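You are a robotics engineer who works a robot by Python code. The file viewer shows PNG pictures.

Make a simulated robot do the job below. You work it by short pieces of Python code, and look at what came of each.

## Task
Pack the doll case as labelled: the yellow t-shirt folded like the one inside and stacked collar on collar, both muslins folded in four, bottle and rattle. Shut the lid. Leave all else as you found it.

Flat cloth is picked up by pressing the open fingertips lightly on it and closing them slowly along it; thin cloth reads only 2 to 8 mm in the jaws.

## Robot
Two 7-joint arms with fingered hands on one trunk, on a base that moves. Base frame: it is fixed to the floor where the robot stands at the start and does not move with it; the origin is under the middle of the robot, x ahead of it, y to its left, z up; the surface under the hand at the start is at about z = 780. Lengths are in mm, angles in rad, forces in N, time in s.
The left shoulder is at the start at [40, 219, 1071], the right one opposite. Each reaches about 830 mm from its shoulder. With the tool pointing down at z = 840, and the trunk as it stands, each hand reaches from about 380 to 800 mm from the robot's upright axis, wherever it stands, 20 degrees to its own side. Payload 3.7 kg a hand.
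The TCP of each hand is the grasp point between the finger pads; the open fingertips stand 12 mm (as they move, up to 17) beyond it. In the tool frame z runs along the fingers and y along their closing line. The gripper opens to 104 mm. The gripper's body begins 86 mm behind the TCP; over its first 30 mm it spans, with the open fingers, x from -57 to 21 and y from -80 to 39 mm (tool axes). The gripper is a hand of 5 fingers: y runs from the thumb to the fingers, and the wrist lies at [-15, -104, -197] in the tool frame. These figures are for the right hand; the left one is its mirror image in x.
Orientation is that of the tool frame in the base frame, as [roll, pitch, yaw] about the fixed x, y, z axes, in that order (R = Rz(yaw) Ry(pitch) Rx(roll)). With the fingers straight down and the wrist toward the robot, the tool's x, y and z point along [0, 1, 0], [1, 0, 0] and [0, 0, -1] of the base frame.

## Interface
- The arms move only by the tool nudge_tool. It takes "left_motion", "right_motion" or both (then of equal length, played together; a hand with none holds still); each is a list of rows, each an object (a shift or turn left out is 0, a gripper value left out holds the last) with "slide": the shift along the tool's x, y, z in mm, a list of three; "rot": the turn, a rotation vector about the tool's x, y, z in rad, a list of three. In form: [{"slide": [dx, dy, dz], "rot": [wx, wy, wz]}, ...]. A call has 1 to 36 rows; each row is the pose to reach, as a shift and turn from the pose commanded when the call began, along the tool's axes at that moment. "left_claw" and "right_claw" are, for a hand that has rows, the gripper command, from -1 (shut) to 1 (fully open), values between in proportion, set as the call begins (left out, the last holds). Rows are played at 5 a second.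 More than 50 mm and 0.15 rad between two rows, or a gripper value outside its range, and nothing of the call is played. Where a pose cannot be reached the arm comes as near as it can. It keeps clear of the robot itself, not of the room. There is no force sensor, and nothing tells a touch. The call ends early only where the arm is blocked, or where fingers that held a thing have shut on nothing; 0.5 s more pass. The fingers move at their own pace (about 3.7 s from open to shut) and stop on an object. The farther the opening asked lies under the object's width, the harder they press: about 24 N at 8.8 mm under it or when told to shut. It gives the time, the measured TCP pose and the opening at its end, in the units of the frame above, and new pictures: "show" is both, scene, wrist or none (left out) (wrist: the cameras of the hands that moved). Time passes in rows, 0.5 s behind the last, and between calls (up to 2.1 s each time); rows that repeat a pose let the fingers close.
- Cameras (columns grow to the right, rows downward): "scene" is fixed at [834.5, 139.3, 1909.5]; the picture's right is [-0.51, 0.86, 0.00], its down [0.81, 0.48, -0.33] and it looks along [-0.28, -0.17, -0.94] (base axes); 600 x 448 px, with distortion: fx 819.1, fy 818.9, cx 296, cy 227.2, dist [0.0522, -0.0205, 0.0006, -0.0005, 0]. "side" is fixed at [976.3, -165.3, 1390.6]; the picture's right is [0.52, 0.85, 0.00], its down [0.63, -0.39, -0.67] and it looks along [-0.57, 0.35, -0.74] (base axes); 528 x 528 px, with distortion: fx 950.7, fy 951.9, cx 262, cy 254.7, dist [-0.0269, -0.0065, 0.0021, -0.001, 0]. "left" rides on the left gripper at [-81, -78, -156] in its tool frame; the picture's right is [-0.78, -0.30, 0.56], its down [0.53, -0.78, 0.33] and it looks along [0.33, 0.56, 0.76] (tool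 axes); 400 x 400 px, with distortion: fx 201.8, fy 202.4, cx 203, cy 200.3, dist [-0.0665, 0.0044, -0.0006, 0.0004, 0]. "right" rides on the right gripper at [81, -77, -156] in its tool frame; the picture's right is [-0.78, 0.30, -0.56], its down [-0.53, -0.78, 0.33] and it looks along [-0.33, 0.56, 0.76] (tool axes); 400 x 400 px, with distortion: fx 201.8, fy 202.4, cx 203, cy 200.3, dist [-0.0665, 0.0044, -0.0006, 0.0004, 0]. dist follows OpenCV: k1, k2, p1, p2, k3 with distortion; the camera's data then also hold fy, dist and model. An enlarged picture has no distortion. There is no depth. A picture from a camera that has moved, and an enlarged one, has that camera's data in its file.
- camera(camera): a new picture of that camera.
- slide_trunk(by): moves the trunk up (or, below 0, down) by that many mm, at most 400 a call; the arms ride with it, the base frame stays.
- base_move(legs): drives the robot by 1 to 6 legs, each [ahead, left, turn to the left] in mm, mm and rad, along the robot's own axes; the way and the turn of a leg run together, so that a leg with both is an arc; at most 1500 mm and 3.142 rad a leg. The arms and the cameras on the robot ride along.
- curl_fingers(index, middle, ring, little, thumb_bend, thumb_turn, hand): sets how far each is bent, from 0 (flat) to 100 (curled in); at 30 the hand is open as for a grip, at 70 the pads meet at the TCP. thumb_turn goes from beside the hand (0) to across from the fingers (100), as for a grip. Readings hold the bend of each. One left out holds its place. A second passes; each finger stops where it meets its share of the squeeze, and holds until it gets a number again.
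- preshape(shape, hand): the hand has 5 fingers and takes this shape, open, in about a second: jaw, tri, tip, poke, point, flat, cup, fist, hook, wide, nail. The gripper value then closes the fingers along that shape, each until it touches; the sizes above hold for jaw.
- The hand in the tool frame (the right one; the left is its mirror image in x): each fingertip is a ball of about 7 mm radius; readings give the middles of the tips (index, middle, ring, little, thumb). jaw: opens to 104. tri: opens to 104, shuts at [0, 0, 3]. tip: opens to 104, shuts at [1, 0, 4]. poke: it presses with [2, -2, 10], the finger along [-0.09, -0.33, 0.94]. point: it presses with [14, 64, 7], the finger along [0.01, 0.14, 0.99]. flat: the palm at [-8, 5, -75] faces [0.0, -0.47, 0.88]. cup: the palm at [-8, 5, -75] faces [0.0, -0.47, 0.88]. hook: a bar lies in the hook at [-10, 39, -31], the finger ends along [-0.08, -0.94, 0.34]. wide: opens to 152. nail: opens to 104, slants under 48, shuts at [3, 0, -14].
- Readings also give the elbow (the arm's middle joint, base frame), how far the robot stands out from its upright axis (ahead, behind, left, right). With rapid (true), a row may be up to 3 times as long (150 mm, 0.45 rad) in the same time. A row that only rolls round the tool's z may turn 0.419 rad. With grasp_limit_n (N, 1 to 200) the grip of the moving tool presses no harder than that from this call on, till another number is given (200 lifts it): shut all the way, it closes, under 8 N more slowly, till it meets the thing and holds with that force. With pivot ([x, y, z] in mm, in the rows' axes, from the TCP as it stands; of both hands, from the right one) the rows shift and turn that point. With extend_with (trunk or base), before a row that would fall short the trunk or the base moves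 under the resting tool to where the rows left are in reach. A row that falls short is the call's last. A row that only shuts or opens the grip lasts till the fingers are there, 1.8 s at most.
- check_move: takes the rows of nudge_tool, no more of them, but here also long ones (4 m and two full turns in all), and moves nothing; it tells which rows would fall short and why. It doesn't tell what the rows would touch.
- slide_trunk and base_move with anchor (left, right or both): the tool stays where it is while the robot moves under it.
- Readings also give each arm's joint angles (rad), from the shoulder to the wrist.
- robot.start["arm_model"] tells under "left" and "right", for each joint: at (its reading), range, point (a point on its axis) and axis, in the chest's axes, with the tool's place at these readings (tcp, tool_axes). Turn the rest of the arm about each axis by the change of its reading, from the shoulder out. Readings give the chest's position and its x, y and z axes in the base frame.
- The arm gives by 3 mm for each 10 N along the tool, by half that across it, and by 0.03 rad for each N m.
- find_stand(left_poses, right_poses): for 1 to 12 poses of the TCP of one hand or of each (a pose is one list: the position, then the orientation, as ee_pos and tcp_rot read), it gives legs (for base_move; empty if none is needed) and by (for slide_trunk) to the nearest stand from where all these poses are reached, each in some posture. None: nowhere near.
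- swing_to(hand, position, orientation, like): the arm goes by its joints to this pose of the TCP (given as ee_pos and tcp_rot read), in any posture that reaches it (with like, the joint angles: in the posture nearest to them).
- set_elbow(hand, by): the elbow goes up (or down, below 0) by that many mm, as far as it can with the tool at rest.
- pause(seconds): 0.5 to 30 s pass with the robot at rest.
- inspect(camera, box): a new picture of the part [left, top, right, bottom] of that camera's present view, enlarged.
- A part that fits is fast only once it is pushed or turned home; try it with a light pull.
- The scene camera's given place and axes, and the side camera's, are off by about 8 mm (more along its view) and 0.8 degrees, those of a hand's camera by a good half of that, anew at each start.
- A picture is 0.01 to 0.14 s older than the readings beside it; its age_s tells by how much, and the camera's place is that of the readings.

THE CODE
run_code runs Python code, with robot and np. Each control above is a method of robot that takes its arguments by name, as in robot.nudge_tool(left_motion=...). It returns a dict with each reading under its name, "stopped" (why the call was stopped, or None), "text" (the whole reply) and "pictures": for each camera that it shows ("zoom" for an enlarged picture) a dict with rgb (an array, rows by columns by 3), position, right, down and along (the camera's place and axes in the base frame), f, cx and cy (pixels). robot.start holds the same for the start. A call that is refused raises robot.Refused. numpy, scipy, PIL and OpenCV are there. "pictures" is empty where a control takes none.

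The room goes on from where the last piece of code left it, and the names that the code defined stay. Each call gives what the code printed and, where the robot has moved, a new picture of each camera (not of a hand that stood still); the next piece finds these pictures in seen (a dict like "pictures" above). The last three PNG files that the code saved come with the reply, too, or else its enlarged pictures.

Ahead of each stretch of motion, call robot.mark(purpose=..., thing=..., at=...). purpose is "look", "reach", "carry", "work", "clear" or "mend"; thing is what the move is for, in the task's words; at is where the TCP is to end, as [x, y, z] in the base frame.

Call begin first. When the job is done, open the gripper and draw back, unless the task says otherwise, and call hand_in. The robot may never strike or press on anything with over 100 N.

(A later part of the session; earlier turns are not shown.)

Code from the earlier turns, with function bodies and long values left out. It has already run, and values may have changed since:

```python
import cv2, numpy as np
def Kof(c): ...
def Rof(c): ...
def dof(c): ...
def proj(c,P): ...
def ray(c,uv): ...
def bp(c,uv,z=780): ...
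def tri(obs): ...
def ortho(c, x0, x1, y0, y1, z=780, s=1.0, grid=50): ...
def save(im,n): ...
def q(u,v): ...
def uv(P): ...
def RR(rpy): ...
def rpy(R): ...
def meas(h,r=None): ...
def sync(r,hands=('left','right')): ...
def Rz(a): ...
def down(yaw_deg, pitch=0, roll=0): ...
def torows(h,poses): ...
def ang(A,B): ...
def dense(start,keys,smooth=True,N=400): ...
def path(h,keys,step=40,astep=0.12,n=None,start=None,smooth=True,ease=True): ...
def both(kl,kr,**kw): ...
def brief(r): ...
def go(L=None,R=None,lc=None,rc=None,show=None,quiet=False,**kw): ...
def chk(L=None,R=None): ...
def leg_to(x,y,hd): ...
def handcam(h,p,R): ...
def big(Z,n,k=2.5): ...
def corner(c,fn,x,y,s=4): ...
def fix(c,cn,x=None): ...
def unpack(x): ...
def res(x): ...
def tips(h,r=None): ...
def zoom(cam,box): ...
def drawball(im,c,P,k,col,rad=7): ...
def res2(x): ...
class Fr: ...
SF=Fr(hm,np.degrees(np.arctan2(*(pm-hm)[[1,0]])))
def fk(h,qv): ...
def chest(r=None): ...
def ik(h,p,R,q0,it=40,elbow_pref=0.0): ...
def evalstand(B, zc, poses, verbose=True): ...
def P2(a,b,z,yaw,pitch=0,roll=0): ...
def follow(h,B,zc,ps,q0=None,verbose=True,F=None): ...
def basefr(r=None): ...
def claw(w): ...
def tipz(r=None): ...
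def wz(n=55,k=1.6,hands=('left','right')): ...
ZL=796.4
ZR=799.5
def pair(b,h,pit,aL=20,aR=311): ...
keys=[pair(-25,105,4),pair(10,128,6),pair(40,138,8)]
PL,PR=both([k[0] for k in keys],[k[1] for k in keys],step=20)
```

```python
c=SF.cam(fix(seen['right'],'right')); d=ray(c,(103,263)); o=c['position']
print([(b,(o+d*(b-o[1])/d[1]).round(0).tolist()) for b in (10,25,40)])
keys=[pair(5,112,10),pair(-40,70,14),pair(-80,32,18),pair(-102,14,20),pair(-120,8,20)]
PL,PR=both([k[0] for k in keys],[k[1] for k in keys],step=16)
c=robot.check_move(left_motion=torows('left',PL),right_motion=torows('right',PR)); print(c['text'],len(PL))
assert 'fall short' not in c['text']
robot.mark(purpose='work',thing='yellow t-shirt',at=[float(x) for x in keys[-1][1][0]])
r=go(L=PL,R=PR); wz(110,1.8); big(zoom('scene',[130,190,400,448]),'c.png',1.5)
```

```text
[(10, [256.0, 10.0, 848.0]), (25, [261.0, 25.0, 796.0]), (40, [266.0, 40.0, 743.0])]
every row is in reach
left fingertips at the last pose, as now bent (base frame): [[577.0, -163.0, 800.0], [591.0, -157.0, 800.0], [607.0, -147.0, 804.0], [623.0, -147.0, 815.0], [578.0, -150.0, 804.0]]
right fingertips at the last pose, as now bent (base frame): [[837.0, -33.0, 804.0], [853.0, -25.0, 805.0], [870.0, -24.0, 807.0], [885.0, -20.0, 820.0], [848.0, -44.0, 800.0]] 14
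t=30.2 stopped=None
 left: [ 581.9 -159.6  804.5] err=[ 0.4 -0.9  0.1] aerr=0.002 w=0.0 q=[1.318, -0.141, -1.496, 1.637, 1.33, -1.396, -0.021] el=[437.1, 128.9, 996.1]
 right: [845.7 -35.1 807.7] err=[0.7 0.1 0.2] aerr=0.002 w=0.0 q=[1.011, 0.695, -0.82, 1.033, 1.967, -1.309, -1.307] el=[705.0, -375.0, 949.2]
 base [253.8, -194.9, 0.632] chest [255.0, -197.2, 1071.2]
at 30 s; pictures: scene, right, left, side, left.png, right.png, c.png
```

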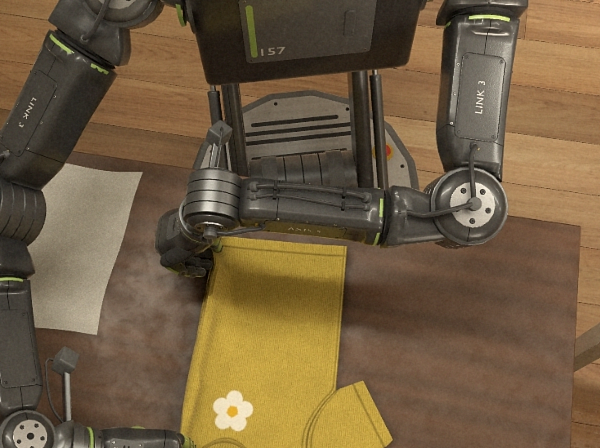

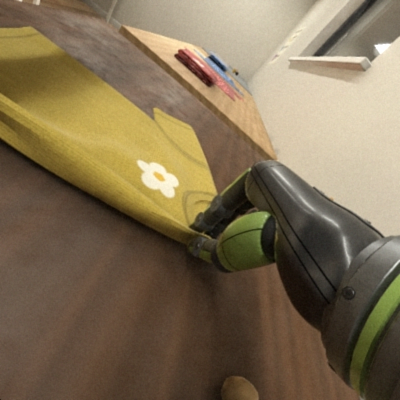

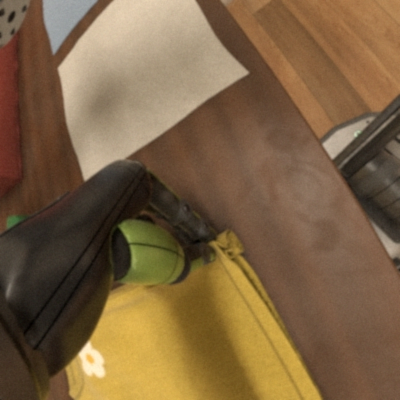

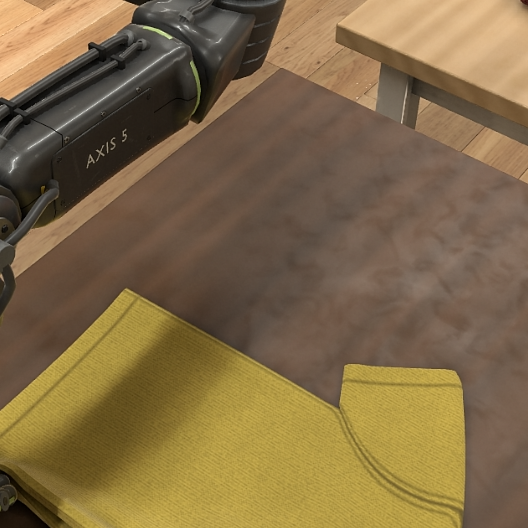

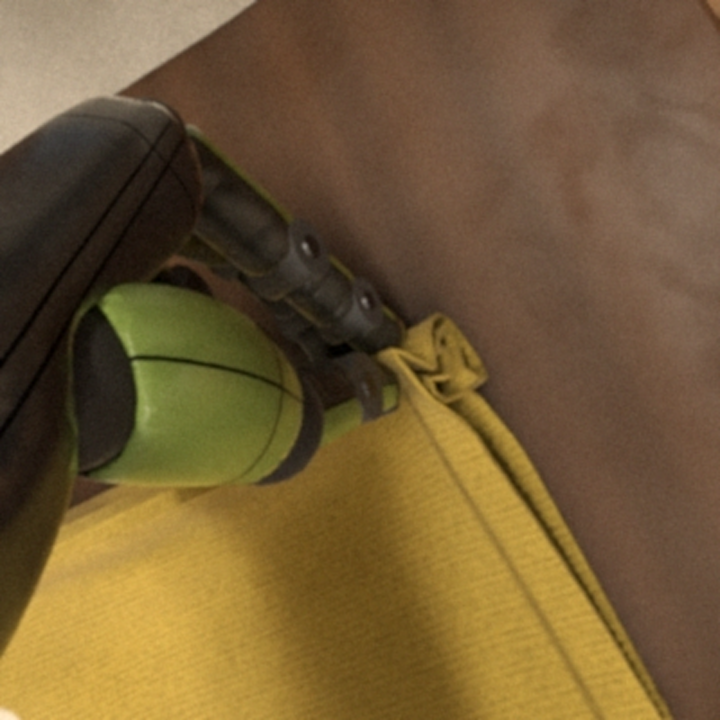

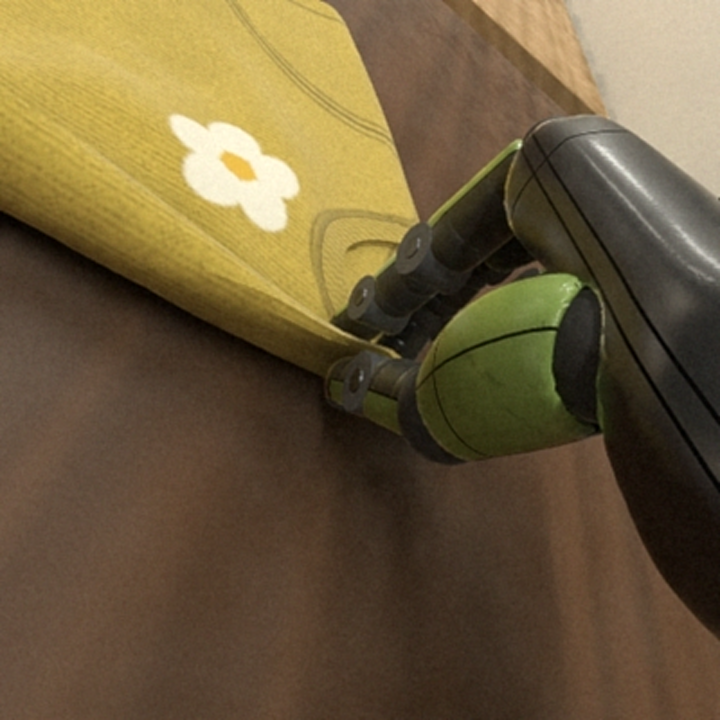

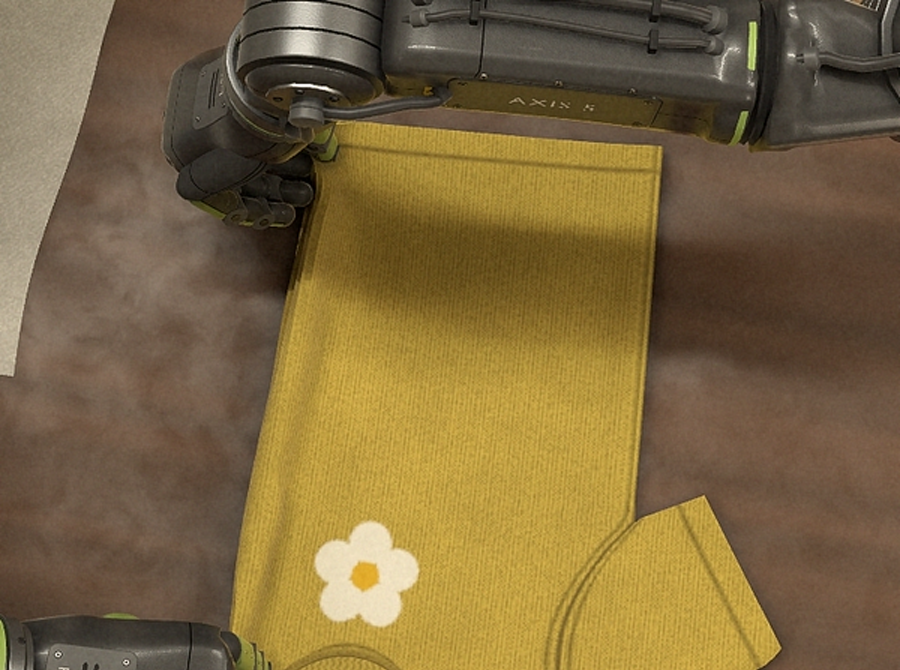

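```python
def sview(F,x0,x1,y0,y1,z=787,s=2,cam='scene',n='a.png',grid=50):
    c=robot.camera(camera=cam)['pictures'][cam]; c=fix(c,cam)
    u=proj(c,[F.w(a,b,z) for a in(x0,x1) for b in (y0,y1)]); H,W=c['rgb'].shape[:2]
    box=[max(0,u[:,0].min()),max(0,u[:,1].min()),min(W,u[:,0].max()),min(H,u[:,1].max())]
    try: c=fix(zoom(cam,box),cam)
    except Exception as e: print(e)
    im=ortho(F.cam(c),x0,x1,y0,y1,z=z,s=s,grid=grid)
    if n: save(im,n)
    return im
ks=[pair(-121,9,20),pair(-124,11,20),pair(-128,13,20),pair(-134,16,20),pair(-141,22,19)]
rest=[pair(-146,42,16),pair(-125,65,10),pair(-70,62,4),pair(-25,50,0)]
PL=[k[0] for k in ks]; PR=[k[1] for k in ks]
n=12
PL+=path('left',[k[0] for k in rest],n=n,start=PL[-1]); PR+=path('right',[k[1] for k in rest],n=n,start=PR[-1])
robot.mark(purpose='clear',thing='yellow t-shirt',at=[float(x) for x in PR[-1][0]])
r=go(L=PL,R=PR,lc=claw(46),rc=claw(46)); wz(150,1.8)
sview(SF,-40,380,-230,230)
```

```text
t=34.2 stopped=None
 left: [542.5 -72.1 847.5] err=[0.1 0.1 1.1] aerr=0.002 w=46.7 q=[1.337, 0.386, -1.419, 2.028, 1.51, -1.084, -0.182] el=[333.1, 258.0, 1005.9]
 right: [806.3  51.6 849.9] err=[0.4 0.3 0.4] aerr=0.002 w=44.5 q=[1.283, 0.476, -1.051, 1.068, 1.649, -1.347, -0.887] el=[717.0, -289.9, 999.9]
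 base [253.8, -194.9, 0.632] chest [254.4, -195.7, 1071.9]
at 34 s; pictures: scene, right, left, side, left.png, right.png, a.png
```

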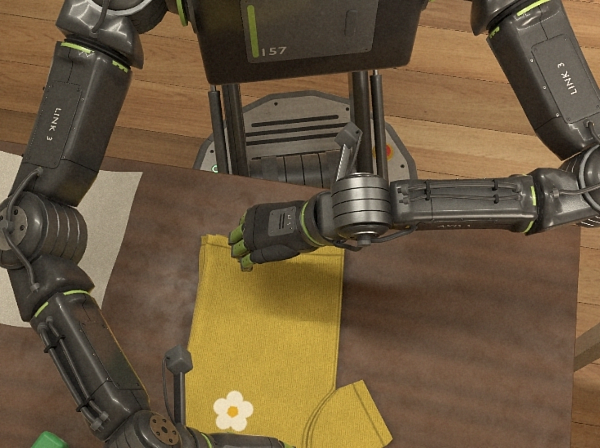

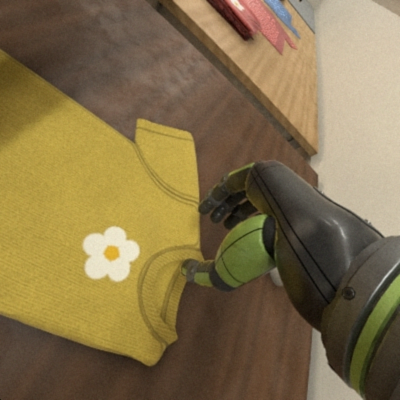

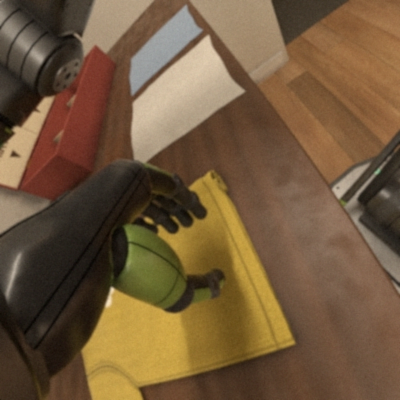

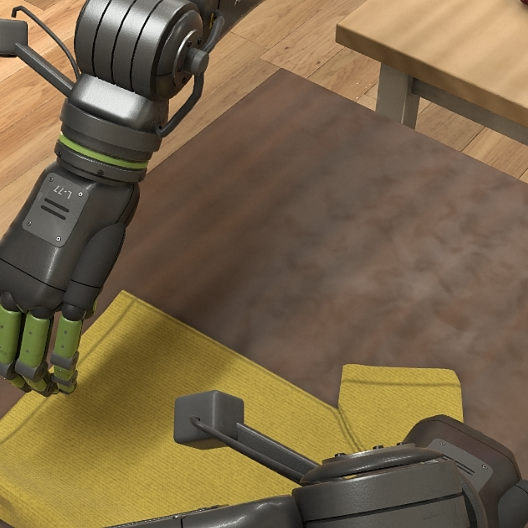

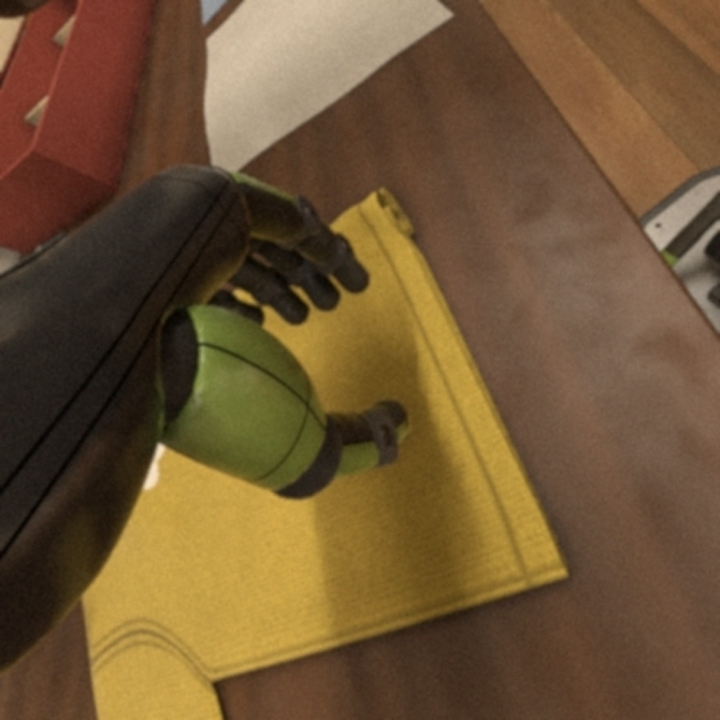

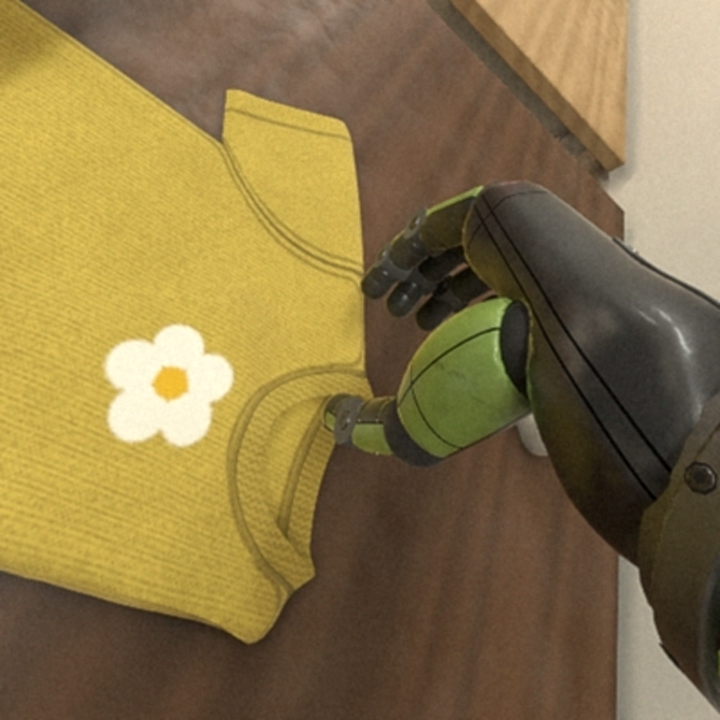

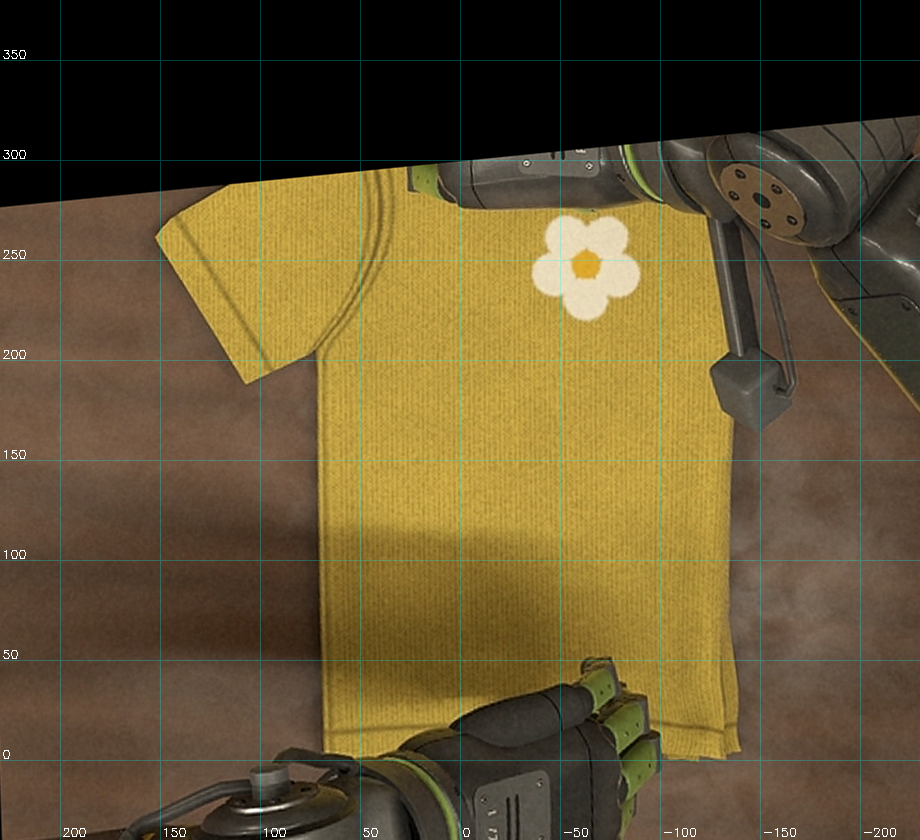

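```python
sview(SF,150,390,-170,170,z=789,s=2.6,cam='right',n='a.png')
sview(SF,-40,150,-170,120,z=786,s=2.6,cam='left',n='b.png')
u=proj(fix(seen['left'],'left'),SF.w(0,-125,790))[0]; big(zoom('left',[u[0]-33,u[1]-33,u[0]+33,u[1]+33]),'c.png',1.5)
```

```text
at 34 s; pictures: a.png, b.png, c.png
```

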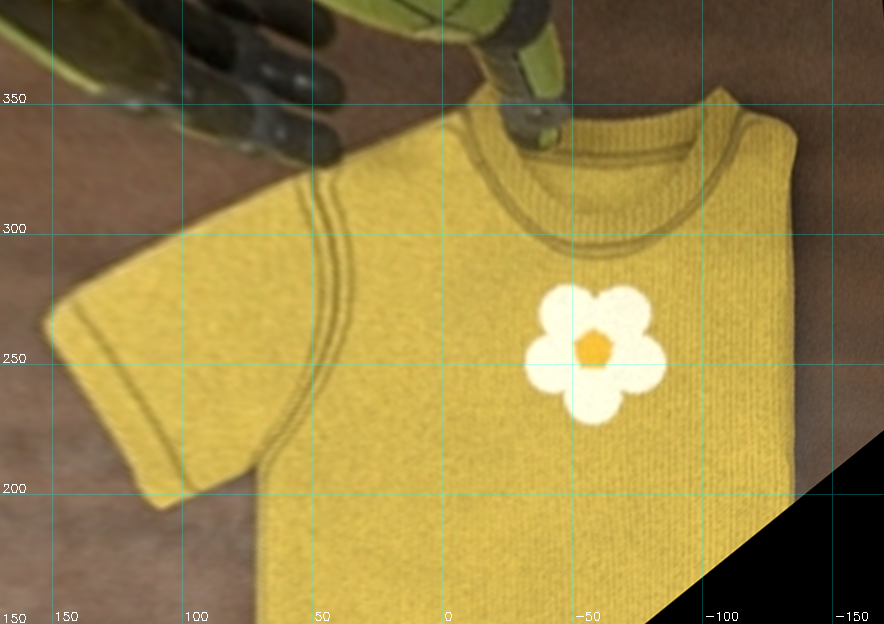

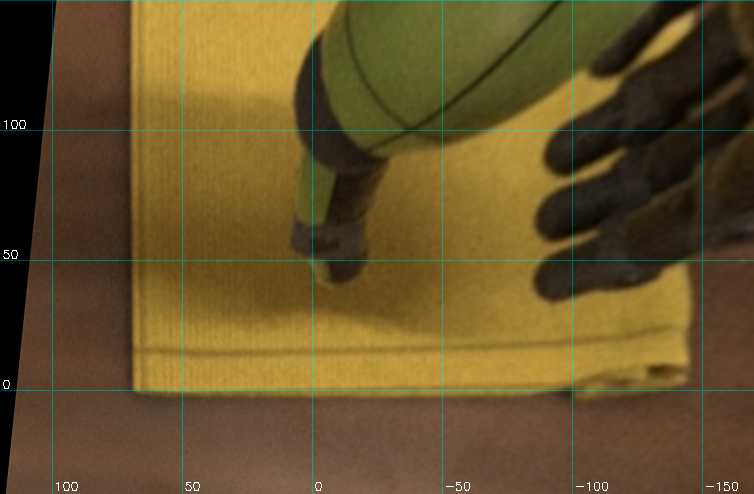

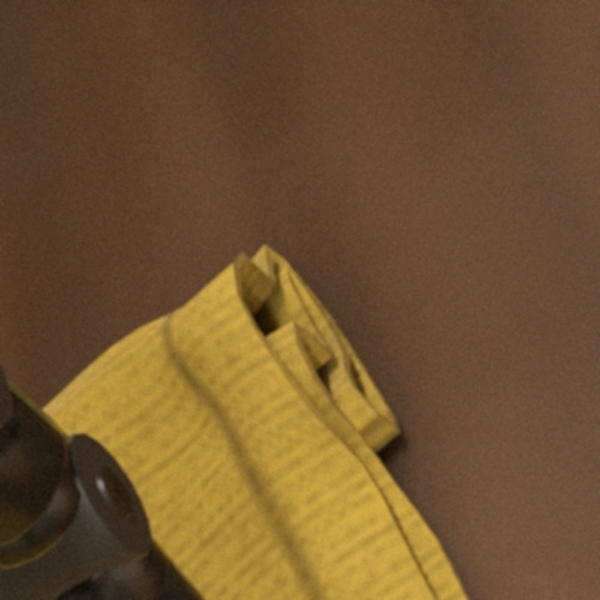

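```python
def pr2(bL,hL,bR,hR,pit,aL=20,aR=308):
    return P2(aL,bL,ZL+hL,-90,pit),P2(aR,bR,ZR+hR,90,-pit)
keys=[pr2(0,30,5,30,0),pr2(7,8,12,8,0),pr2(7,-3,12,-3,0)]
PL,PR=both([k[0] for k in keys],[k[1] for k in keys],step=14)
robot.mark(purpose='reach',thing='yellow t-shirt',at=[float(x) for x in PR[-1][0]])
r=go(L=PL,R=PR,lc=claw(42),rc=claw(42)); tipz(); wz(70)
```

```text
t=35.8 stopped=None
 left: [527.8 -41.3 794.4] err=[-0.6 -0.1  1. ] aerr=0.002 w=42.9 q=[1.223, 0.499, -1.468, 2.037, 1.454, -1.025, -0.311] el=[295.9, 272.1, 977.0]
 right: [789.   82.7 798.4] err=[0.2 0.7 1.9] aerr=0.004 w=42.9 q=[1.211, 0.382, -1.066, 0.995, 1.595, -1.255, -0.918] el=[704.0, -265.0, 975.9]
 base [253.8, -194.9, 0.632] chest [253.6, -195.9, 1072.2]
  left tips z-7 [783.2 783.3 786.4 799.8 784.3] bend [54.0, 54.0, 53.0, 54.0, 53.0, 100.0] tool [[-5.8, 27.6, 4.2], [11.2, 28.6, 4.1], [-0.2, -28.8, 3.1]]
  right tips z-7 [788.1 787.7 790.8 803.4 788.4] bend [54.0, 54.0, 54.0, 54.0, 53.0, 100.0] tool [[5.4, 28.1, 3.4], [-11.8, 27.7, 3.8], [0.0, -27.6, 2.9]]
at 36 s; pictures: scene, right, left, side, left.png, right.png
```

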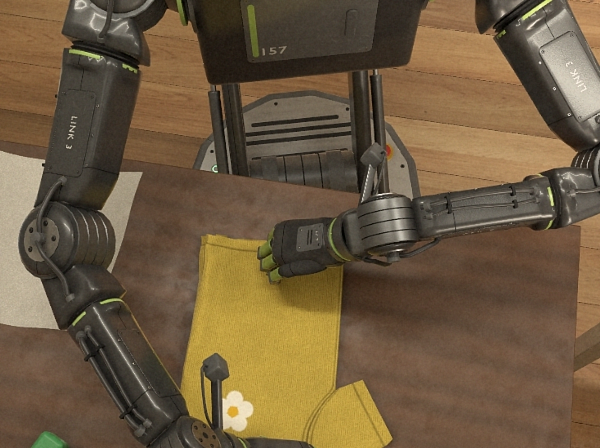

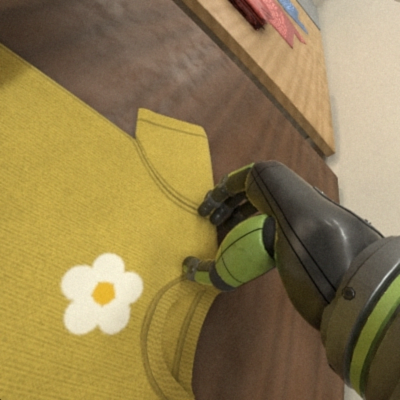

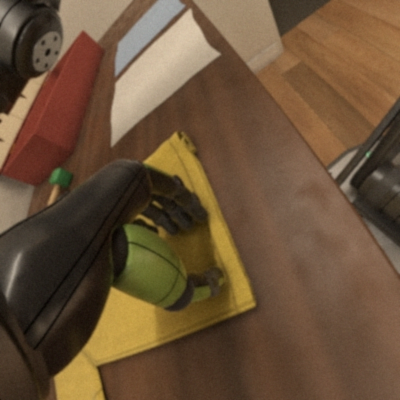

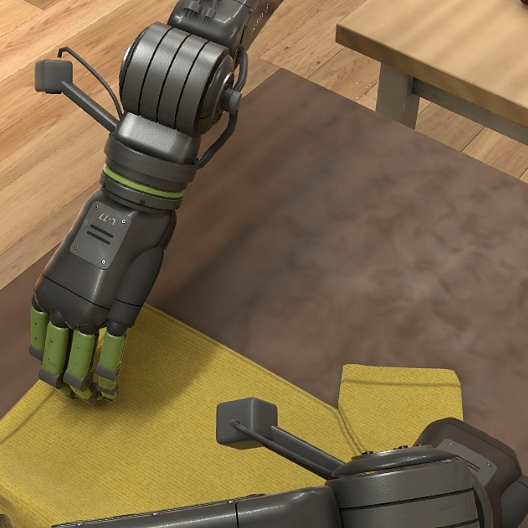

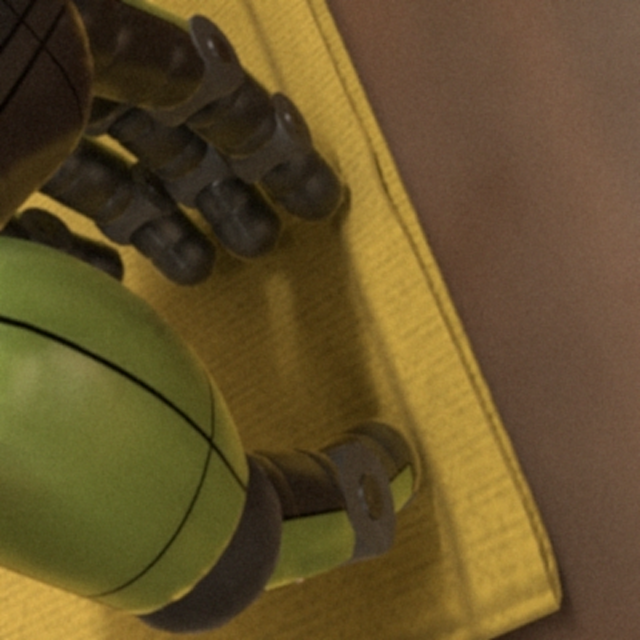

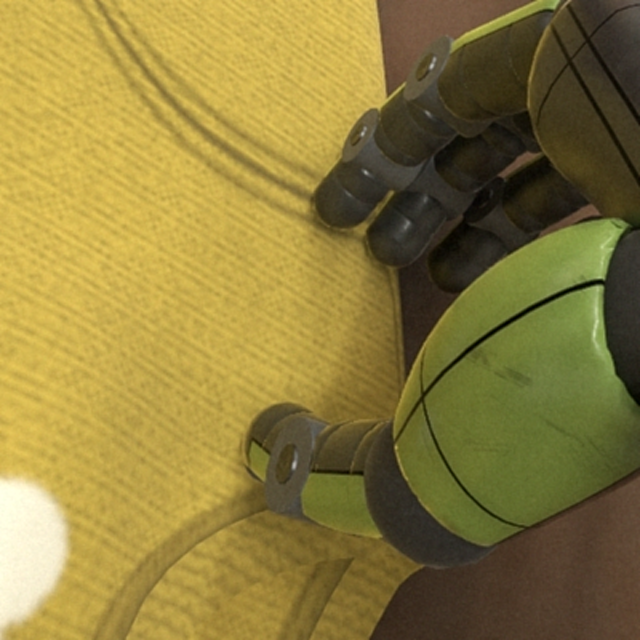

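```python
sh=[2,5,8,11,14,17,19,20,20,20]
ks=[pr2(7-s,-5,12-s,-4.2,0) for s in sh]
robot.mark(purpose='work',thing='yellow t-shirt',at=[float(x) for x in ks[-1][1][0]])
r=go(L=[k[0] for k in ks],R=[k[1] for k in ks],lc=-1,rc=-1); tipz(); wz(70)
```

```text
t=38.2 stopped=None
 left: [536.4 -58.9 794.6] err=[-0.2  0.5  3.2] aerr=0.003 w=0.0 q=[1.225, 0.435, -1.475, 2.009, 1.422, -1.028, -0.267] el=[313.2, 262.0, 974.1]
 right: [796.6  65.9 799.7] err=[-0.4  2.1  4.4] aerr=0.007 w=0.0 q=[1.197, 0.426, -1.051, 1.026, 1.604, -1.269, -0.932] el=[706.9, -279.1, 974.0]
 base [253.8, -194.9, 0.632] chest [252.9, -196.0, 1072.1]
  left tips z-7 [783.5 785.  787.7 799.8 784.8] bend [70.0, 71.0, 72.0, 72.0, 70.0, 100.0] tool [[-6.1, 3.0, 4.1], [10.5, 3.6, 2.6], [1.4, -10.1, 2.8]]
  right tips z-7 [788.2 787.6 792.1 805.  788.7] bend [68.0, 70.0, 72.0, 72.0, 70.0, 100.0] tool [[5.4, 6.4, 4.5], [-12.2, 3.0, 5.2], [0.6, -10.6, 3.9]]
at 39 s; pictures: scene, right, left, side, left.png, right.png
```

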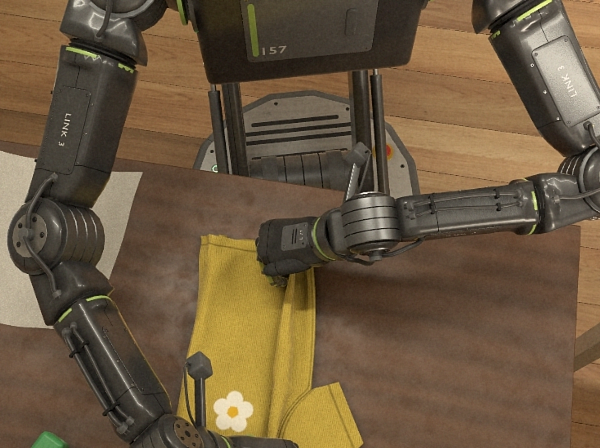

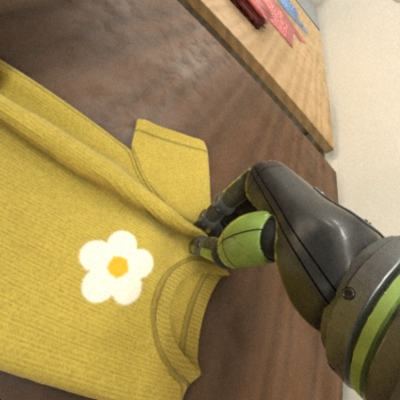

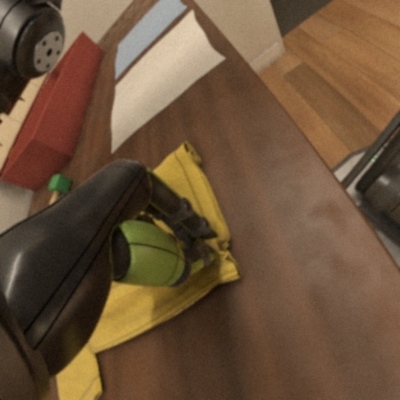

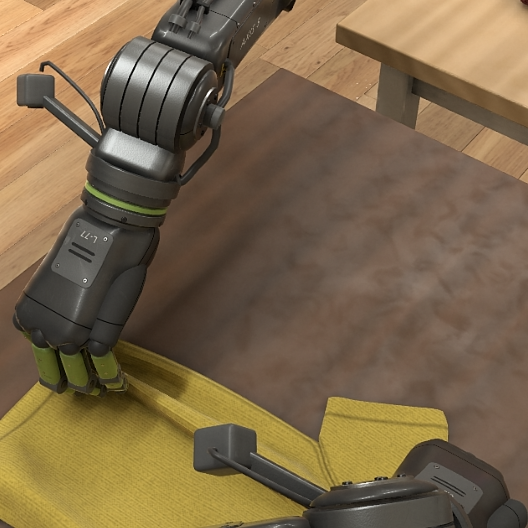

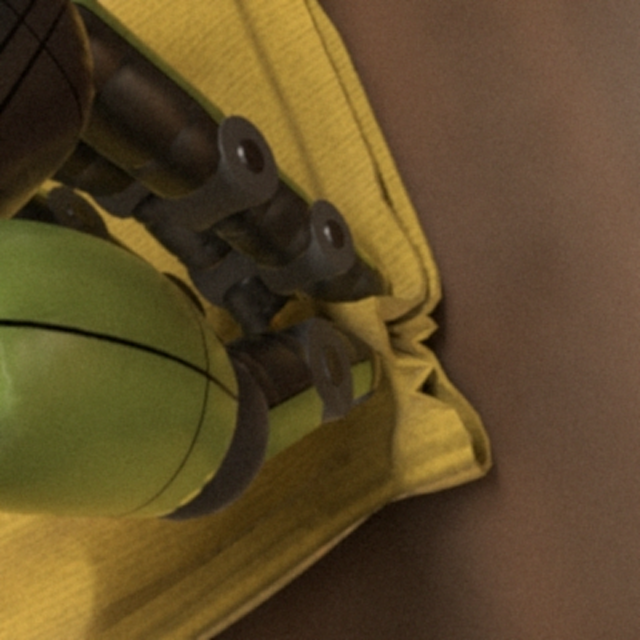

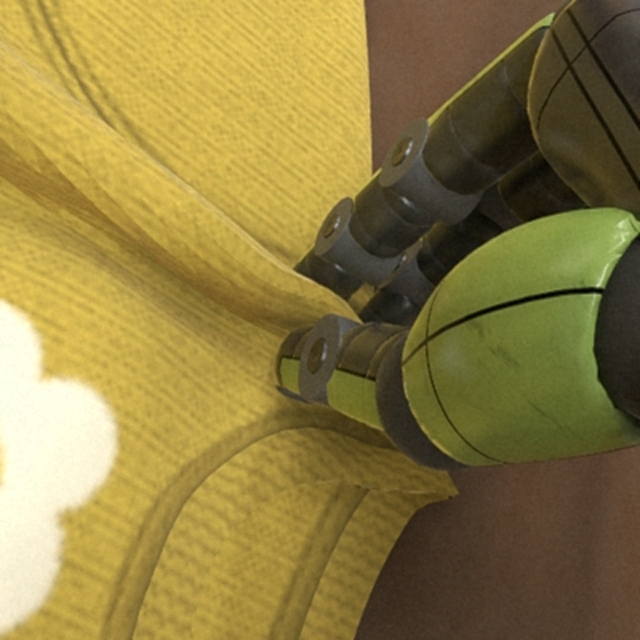

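```python
keys=[pr2(-14,8,-9,8,0),pr2(-22,25,-17,28,1),pr2(-45,55,-43,62,3),pr2(-75,85,-78,100,5),pr2(-100,106,-112,130,7,aL=21)]
PL,PR=both([k[0] for k in keys],[k[1] for k in keys],step=18)
c=robot.check_move(left_motion=torows('left',PL),right_motion=torows('right',PR)); assert 'fall short' not in c['text'],c['text']
robot.mark(purpose='work',thing='yellow t-shirt',at=[float(x) for x in keys[-1][1][0]])
r=go(L=PL,R=PR); wz(110,1.8); big(zoom('scene',[130,190,400,448]),'c.png',1.5)
```

```text
t=41.1 stopped=None
 left: [ 573.7 -138.8  902.6] err=[ 0.3 -0.5  0.2] aerr=0.003 w=0.0 q=[1.377, 0.208, -1.335, 1.943, 1.524, -1.051, -0.089] el=[378.0, 223.9, 1017.1]
 right: [840.4 -31.1 930. ] err=[ 0.6 -0.1  0.5] aerr=0.006 w=0.0 q=[1.428, 0.614, -1.028, 1.124, 1.669, -1.592, -0.867] el=[729.1, -328.9, 1044.9]
 base [253.8, -194.9, 0.632] chest [254.9, -196.6, 1072.4]
at 42 s; pictures: scene, right, left, side, left.png, right.png, c.png
```

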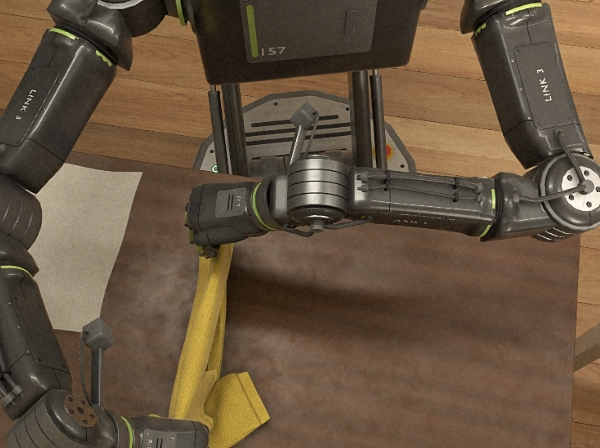

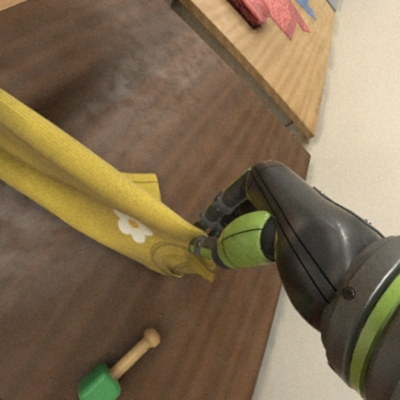

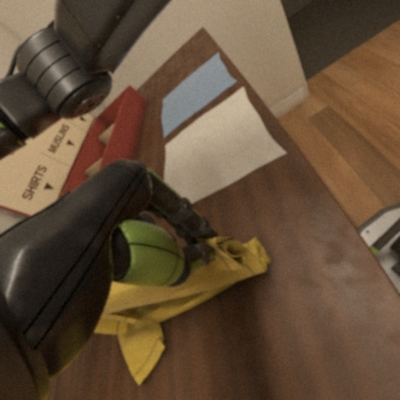

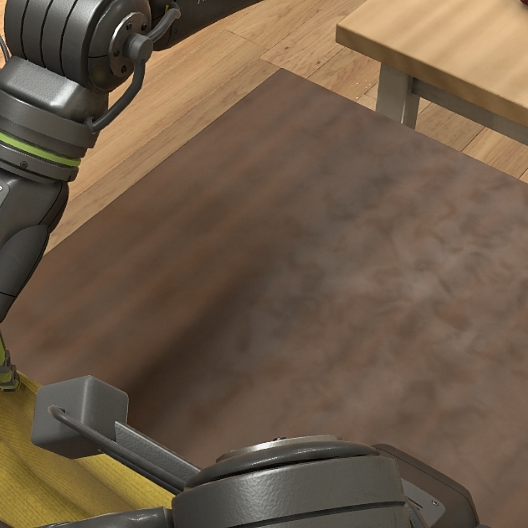

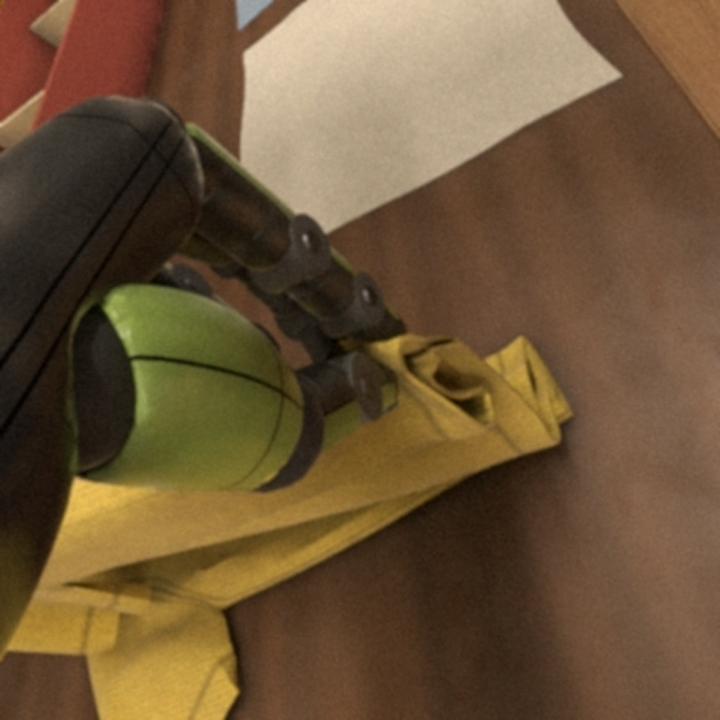

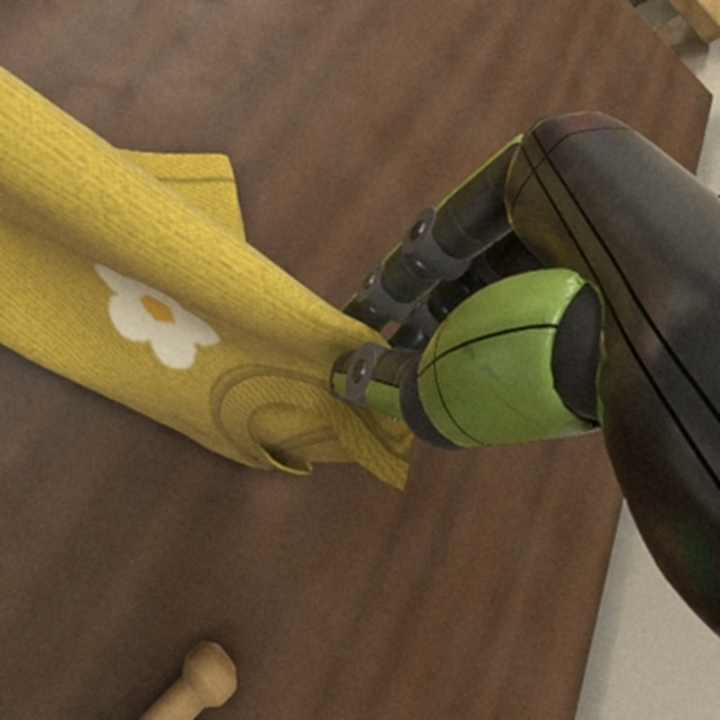

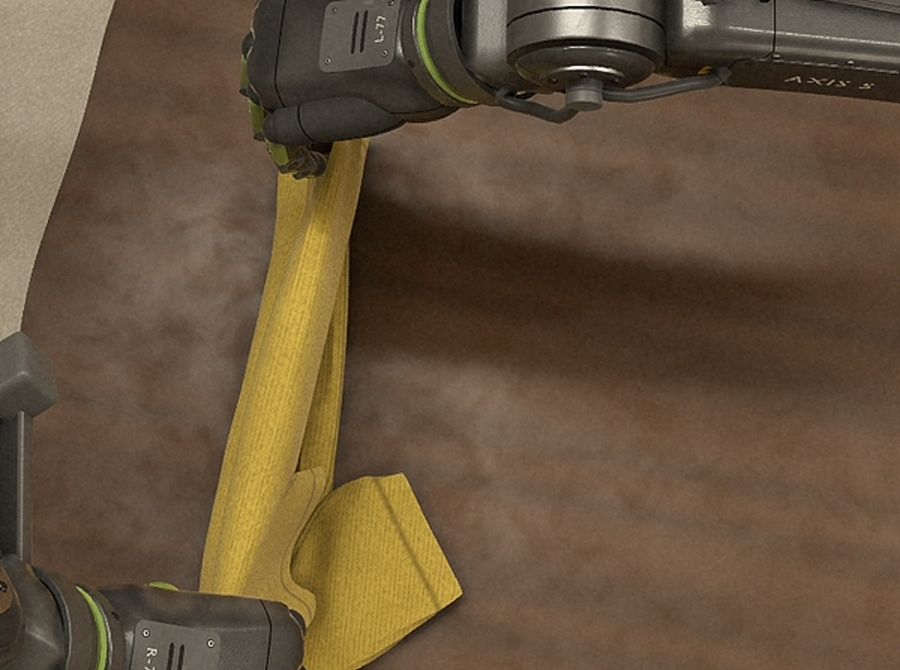

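```python
keys=[pr2(-80,72,-85,102,10),pr2(-54,36,-50,62,14),pr2(-28,13,-20,26,18),pr2(-10,7,-5,13,20),pr2(1,6,5,10,20)]
PL,PR=both([k[0] for k in keys],[k[1] for k in keys],step=15)
c=robot.check_move(left_motion=torows('left',PL),right_motion=torows('right',PR)); assert 'fall short' not in c['text'],c['text']
robot.mark(purpose='work',thing='yellow t-shirt',at=[float(x) for x in keys[-1][1][0]])
r=go(L=PL,R=PR); wz(110,1.6); sview(SF,-40,310,-200,120,z=792,s=2.2,n='c.png');
```

```text
t=45.5 stopped=None
 left: [531.1 -46.8 803.1] err=[ 0.3 -0.1  0.7] aerr=0.004 w=0.0 q=[1.012, 0.644, -1.332, 2.033, 1.67, -0.798, -0.665] el=[236.0, 278.8, 935.9]
 right: [792.1  75.9 810.1] err=[0.5 0.3 0.6] aerr=0.006 w=0.0 q=[1.363, 0.243, -1.234, 0.874, 1.44, -1.436, -0.787] el=[696.0, -215.9, 1014.7]
 base [253.8, -194.9, 0.632] chest [254.0, -195.1, 1071.9]
at 45 s; pictures: scene, right, left, side, left.png, right.png, c.png
```

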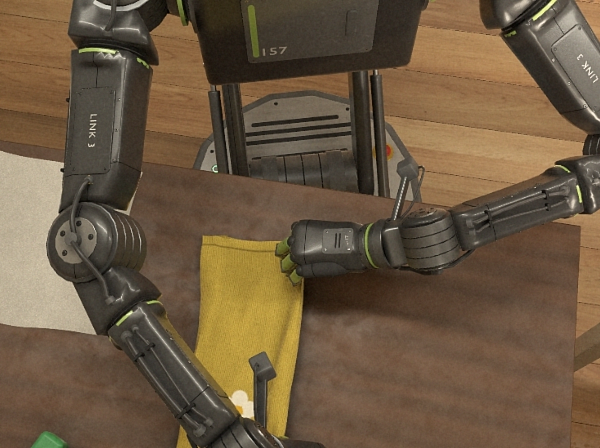

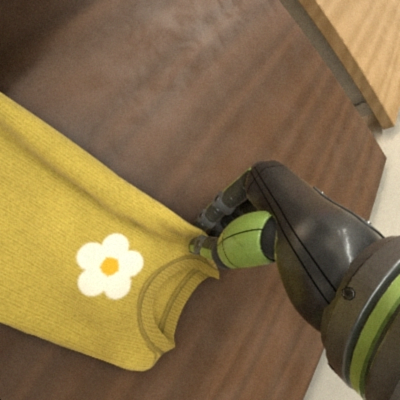

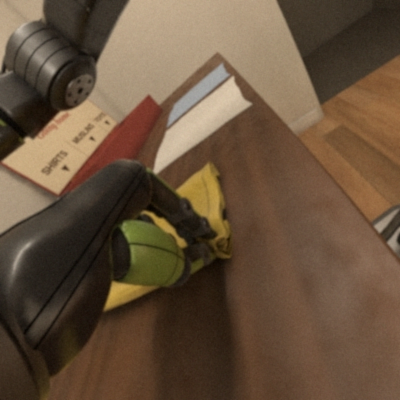

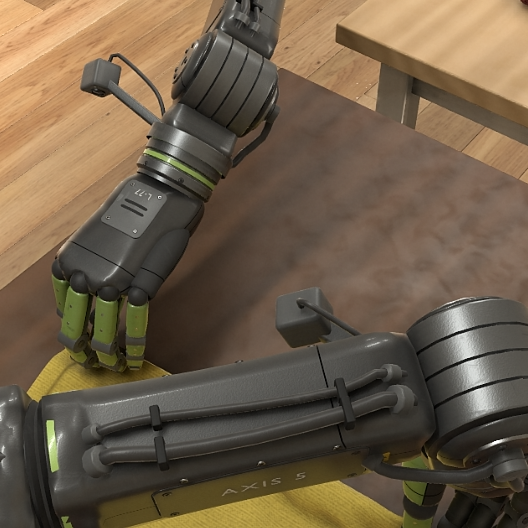

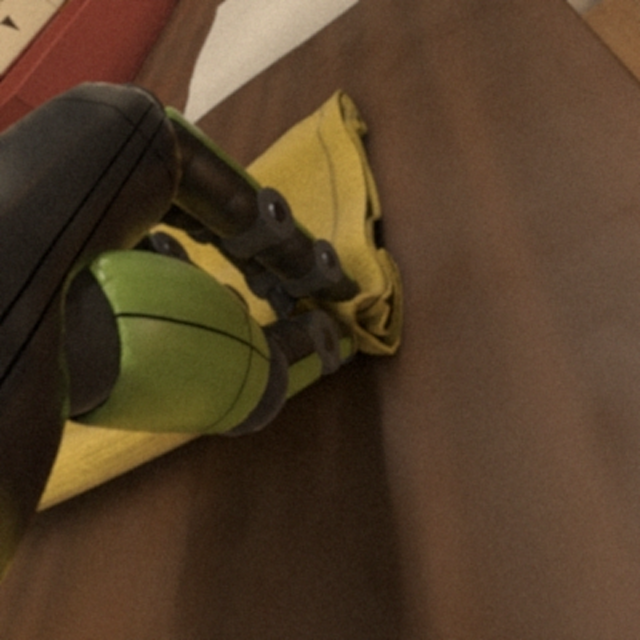

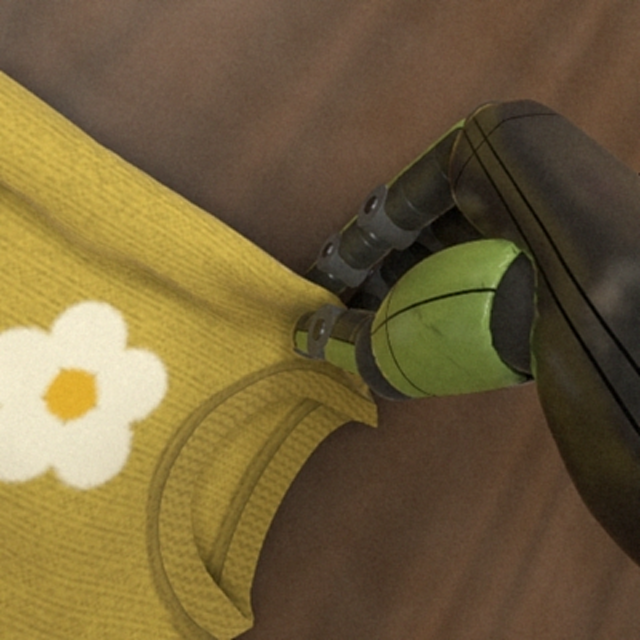

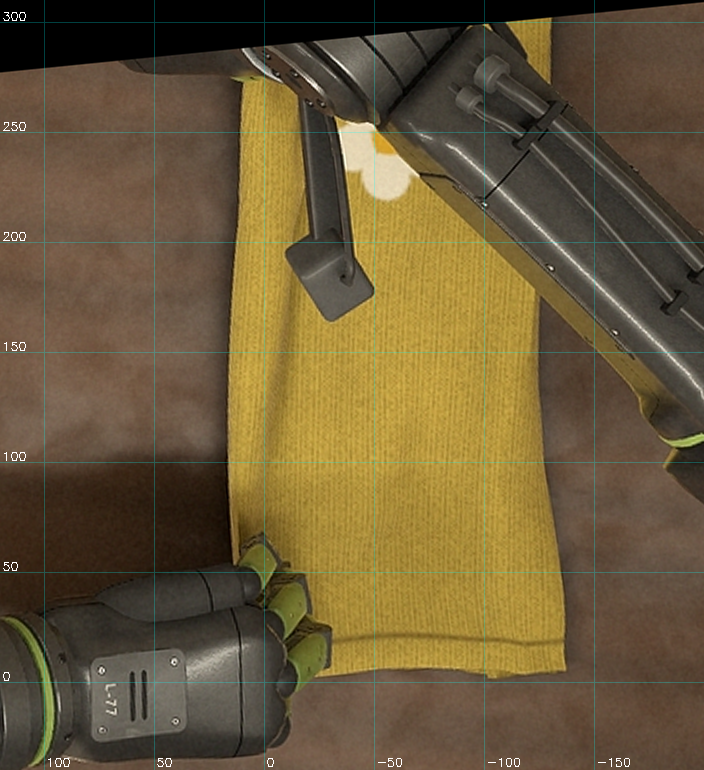

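```python
def handpts(h,p,R):
    m=1 if h=='right' else -1
    S=[((81,-77,-156),24),((55,-76,-155),10),((30,-74,-154),12),((-15,-104,-197),50),((-15,-71,-153),42),((-15,-40,-112),40),((-15,-5,-80),38),((5,25,-45),20),((-38,25,-50),20),((0,-50,-55),22),((0,0,0),18),((-35,15,-10),14)]
    return np.array([p+R@(np.array(c)*[m,1,1]) for c,_ in S]),np.array([r_ for _,r_ in S])
def gap(PL,PR):
    g=[]
    for (pl,Rl),(pr,Rr) in zip(PL,PR):
        A,ra=handpts('left',pl,Rl); Bq,rb=handpts('right',pr,Rr)
        g.append((np.linalg.norm(A[:,None]-Bq[None],axis=2)-ra[:,None]-rb[None]).min())
    return np.round(g)
def ok(L=None,R=None):
    a={}
    if L: a['left_motion']=torows('left',L)
    if R: a['right_motion']=torows('right',R)
    c=robot.check_move(**a)
    if 'fall short' in c['text'] or 'every row' not in c['text']: print(c['text']); raise RuntimeError('short')
ks=[pr2(1+d,6+e,5+d,10+e,20) for d,e in ((1,1),(4,3),(8,5),(13,8),(19,14))]
PL=[k[0] for k in ks]; PR=[k[1] for k in ks]
kl=[P2(20,25,ZL+40,-90,17),P2(60,60,ZL+75,-60,8,-5),P2(160,45,ZL+70,-12,3,-13)]
kr=[P2(308,29,ZR+42,90,-17),P2(275,-70,ZR+80,65,-5,4),P2(160,-160,ZR+67,12,3,13)]
n=17
PL+=path('left',kl,n=n,start=PL[-1]); PR+=path('right',kr,n=n,start=PR[-1])
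print(gap(PL,PR)); ok(PL,PR)
robot.mark(purpose='clear',thing='yellow t-shirt',at=[float(x) for x in PR[-1][0]])
r=go(L=PL,R=PR,lc=claw(48),rc=claw(48))
sview(SF,-40,310,-200,120,z=792,s=2.2,n='a.png'); sview(SF,60,390,-200,120,z=794,s=2.2,cam='right',n='b.png'); sview(SF,60,390,-200,120,z=792,s=2.2,cam='left',n='c.png');
```

```text
[163. 163. 163. 163. 163. 163. 160. 157. 157. 163. 172. 173. 176. 177.
 177. 176. 171. 168. 154. 134. 115. 107.]
t=50.9 stopped=None
 left: [640.6  51.4 867.3] err=[0.3 0.3 0.9] aerr=0.003 w=47.7 q=[1.279, 0.497, -1.306, 1.977, 0.887, -1.239, 1.112] el=[300.0, 276.0, 994.0]
 right: [ 725.2 -135.9  866.4] err=[ 0.5 -0.2 -0.1] aerr=0.004 w=48.0 q=[0.946, 1.311, -0.974, 2.353, 0.949, -1.126, 1.152] el=[660.9, -544.1, 1023.9]
 base [253.8, -194.9, 0.632] chest [253.8, -196.9, 1071.0]
at 51 s; pictures: scene, right, left, side, a.png, b.png, c.png
```

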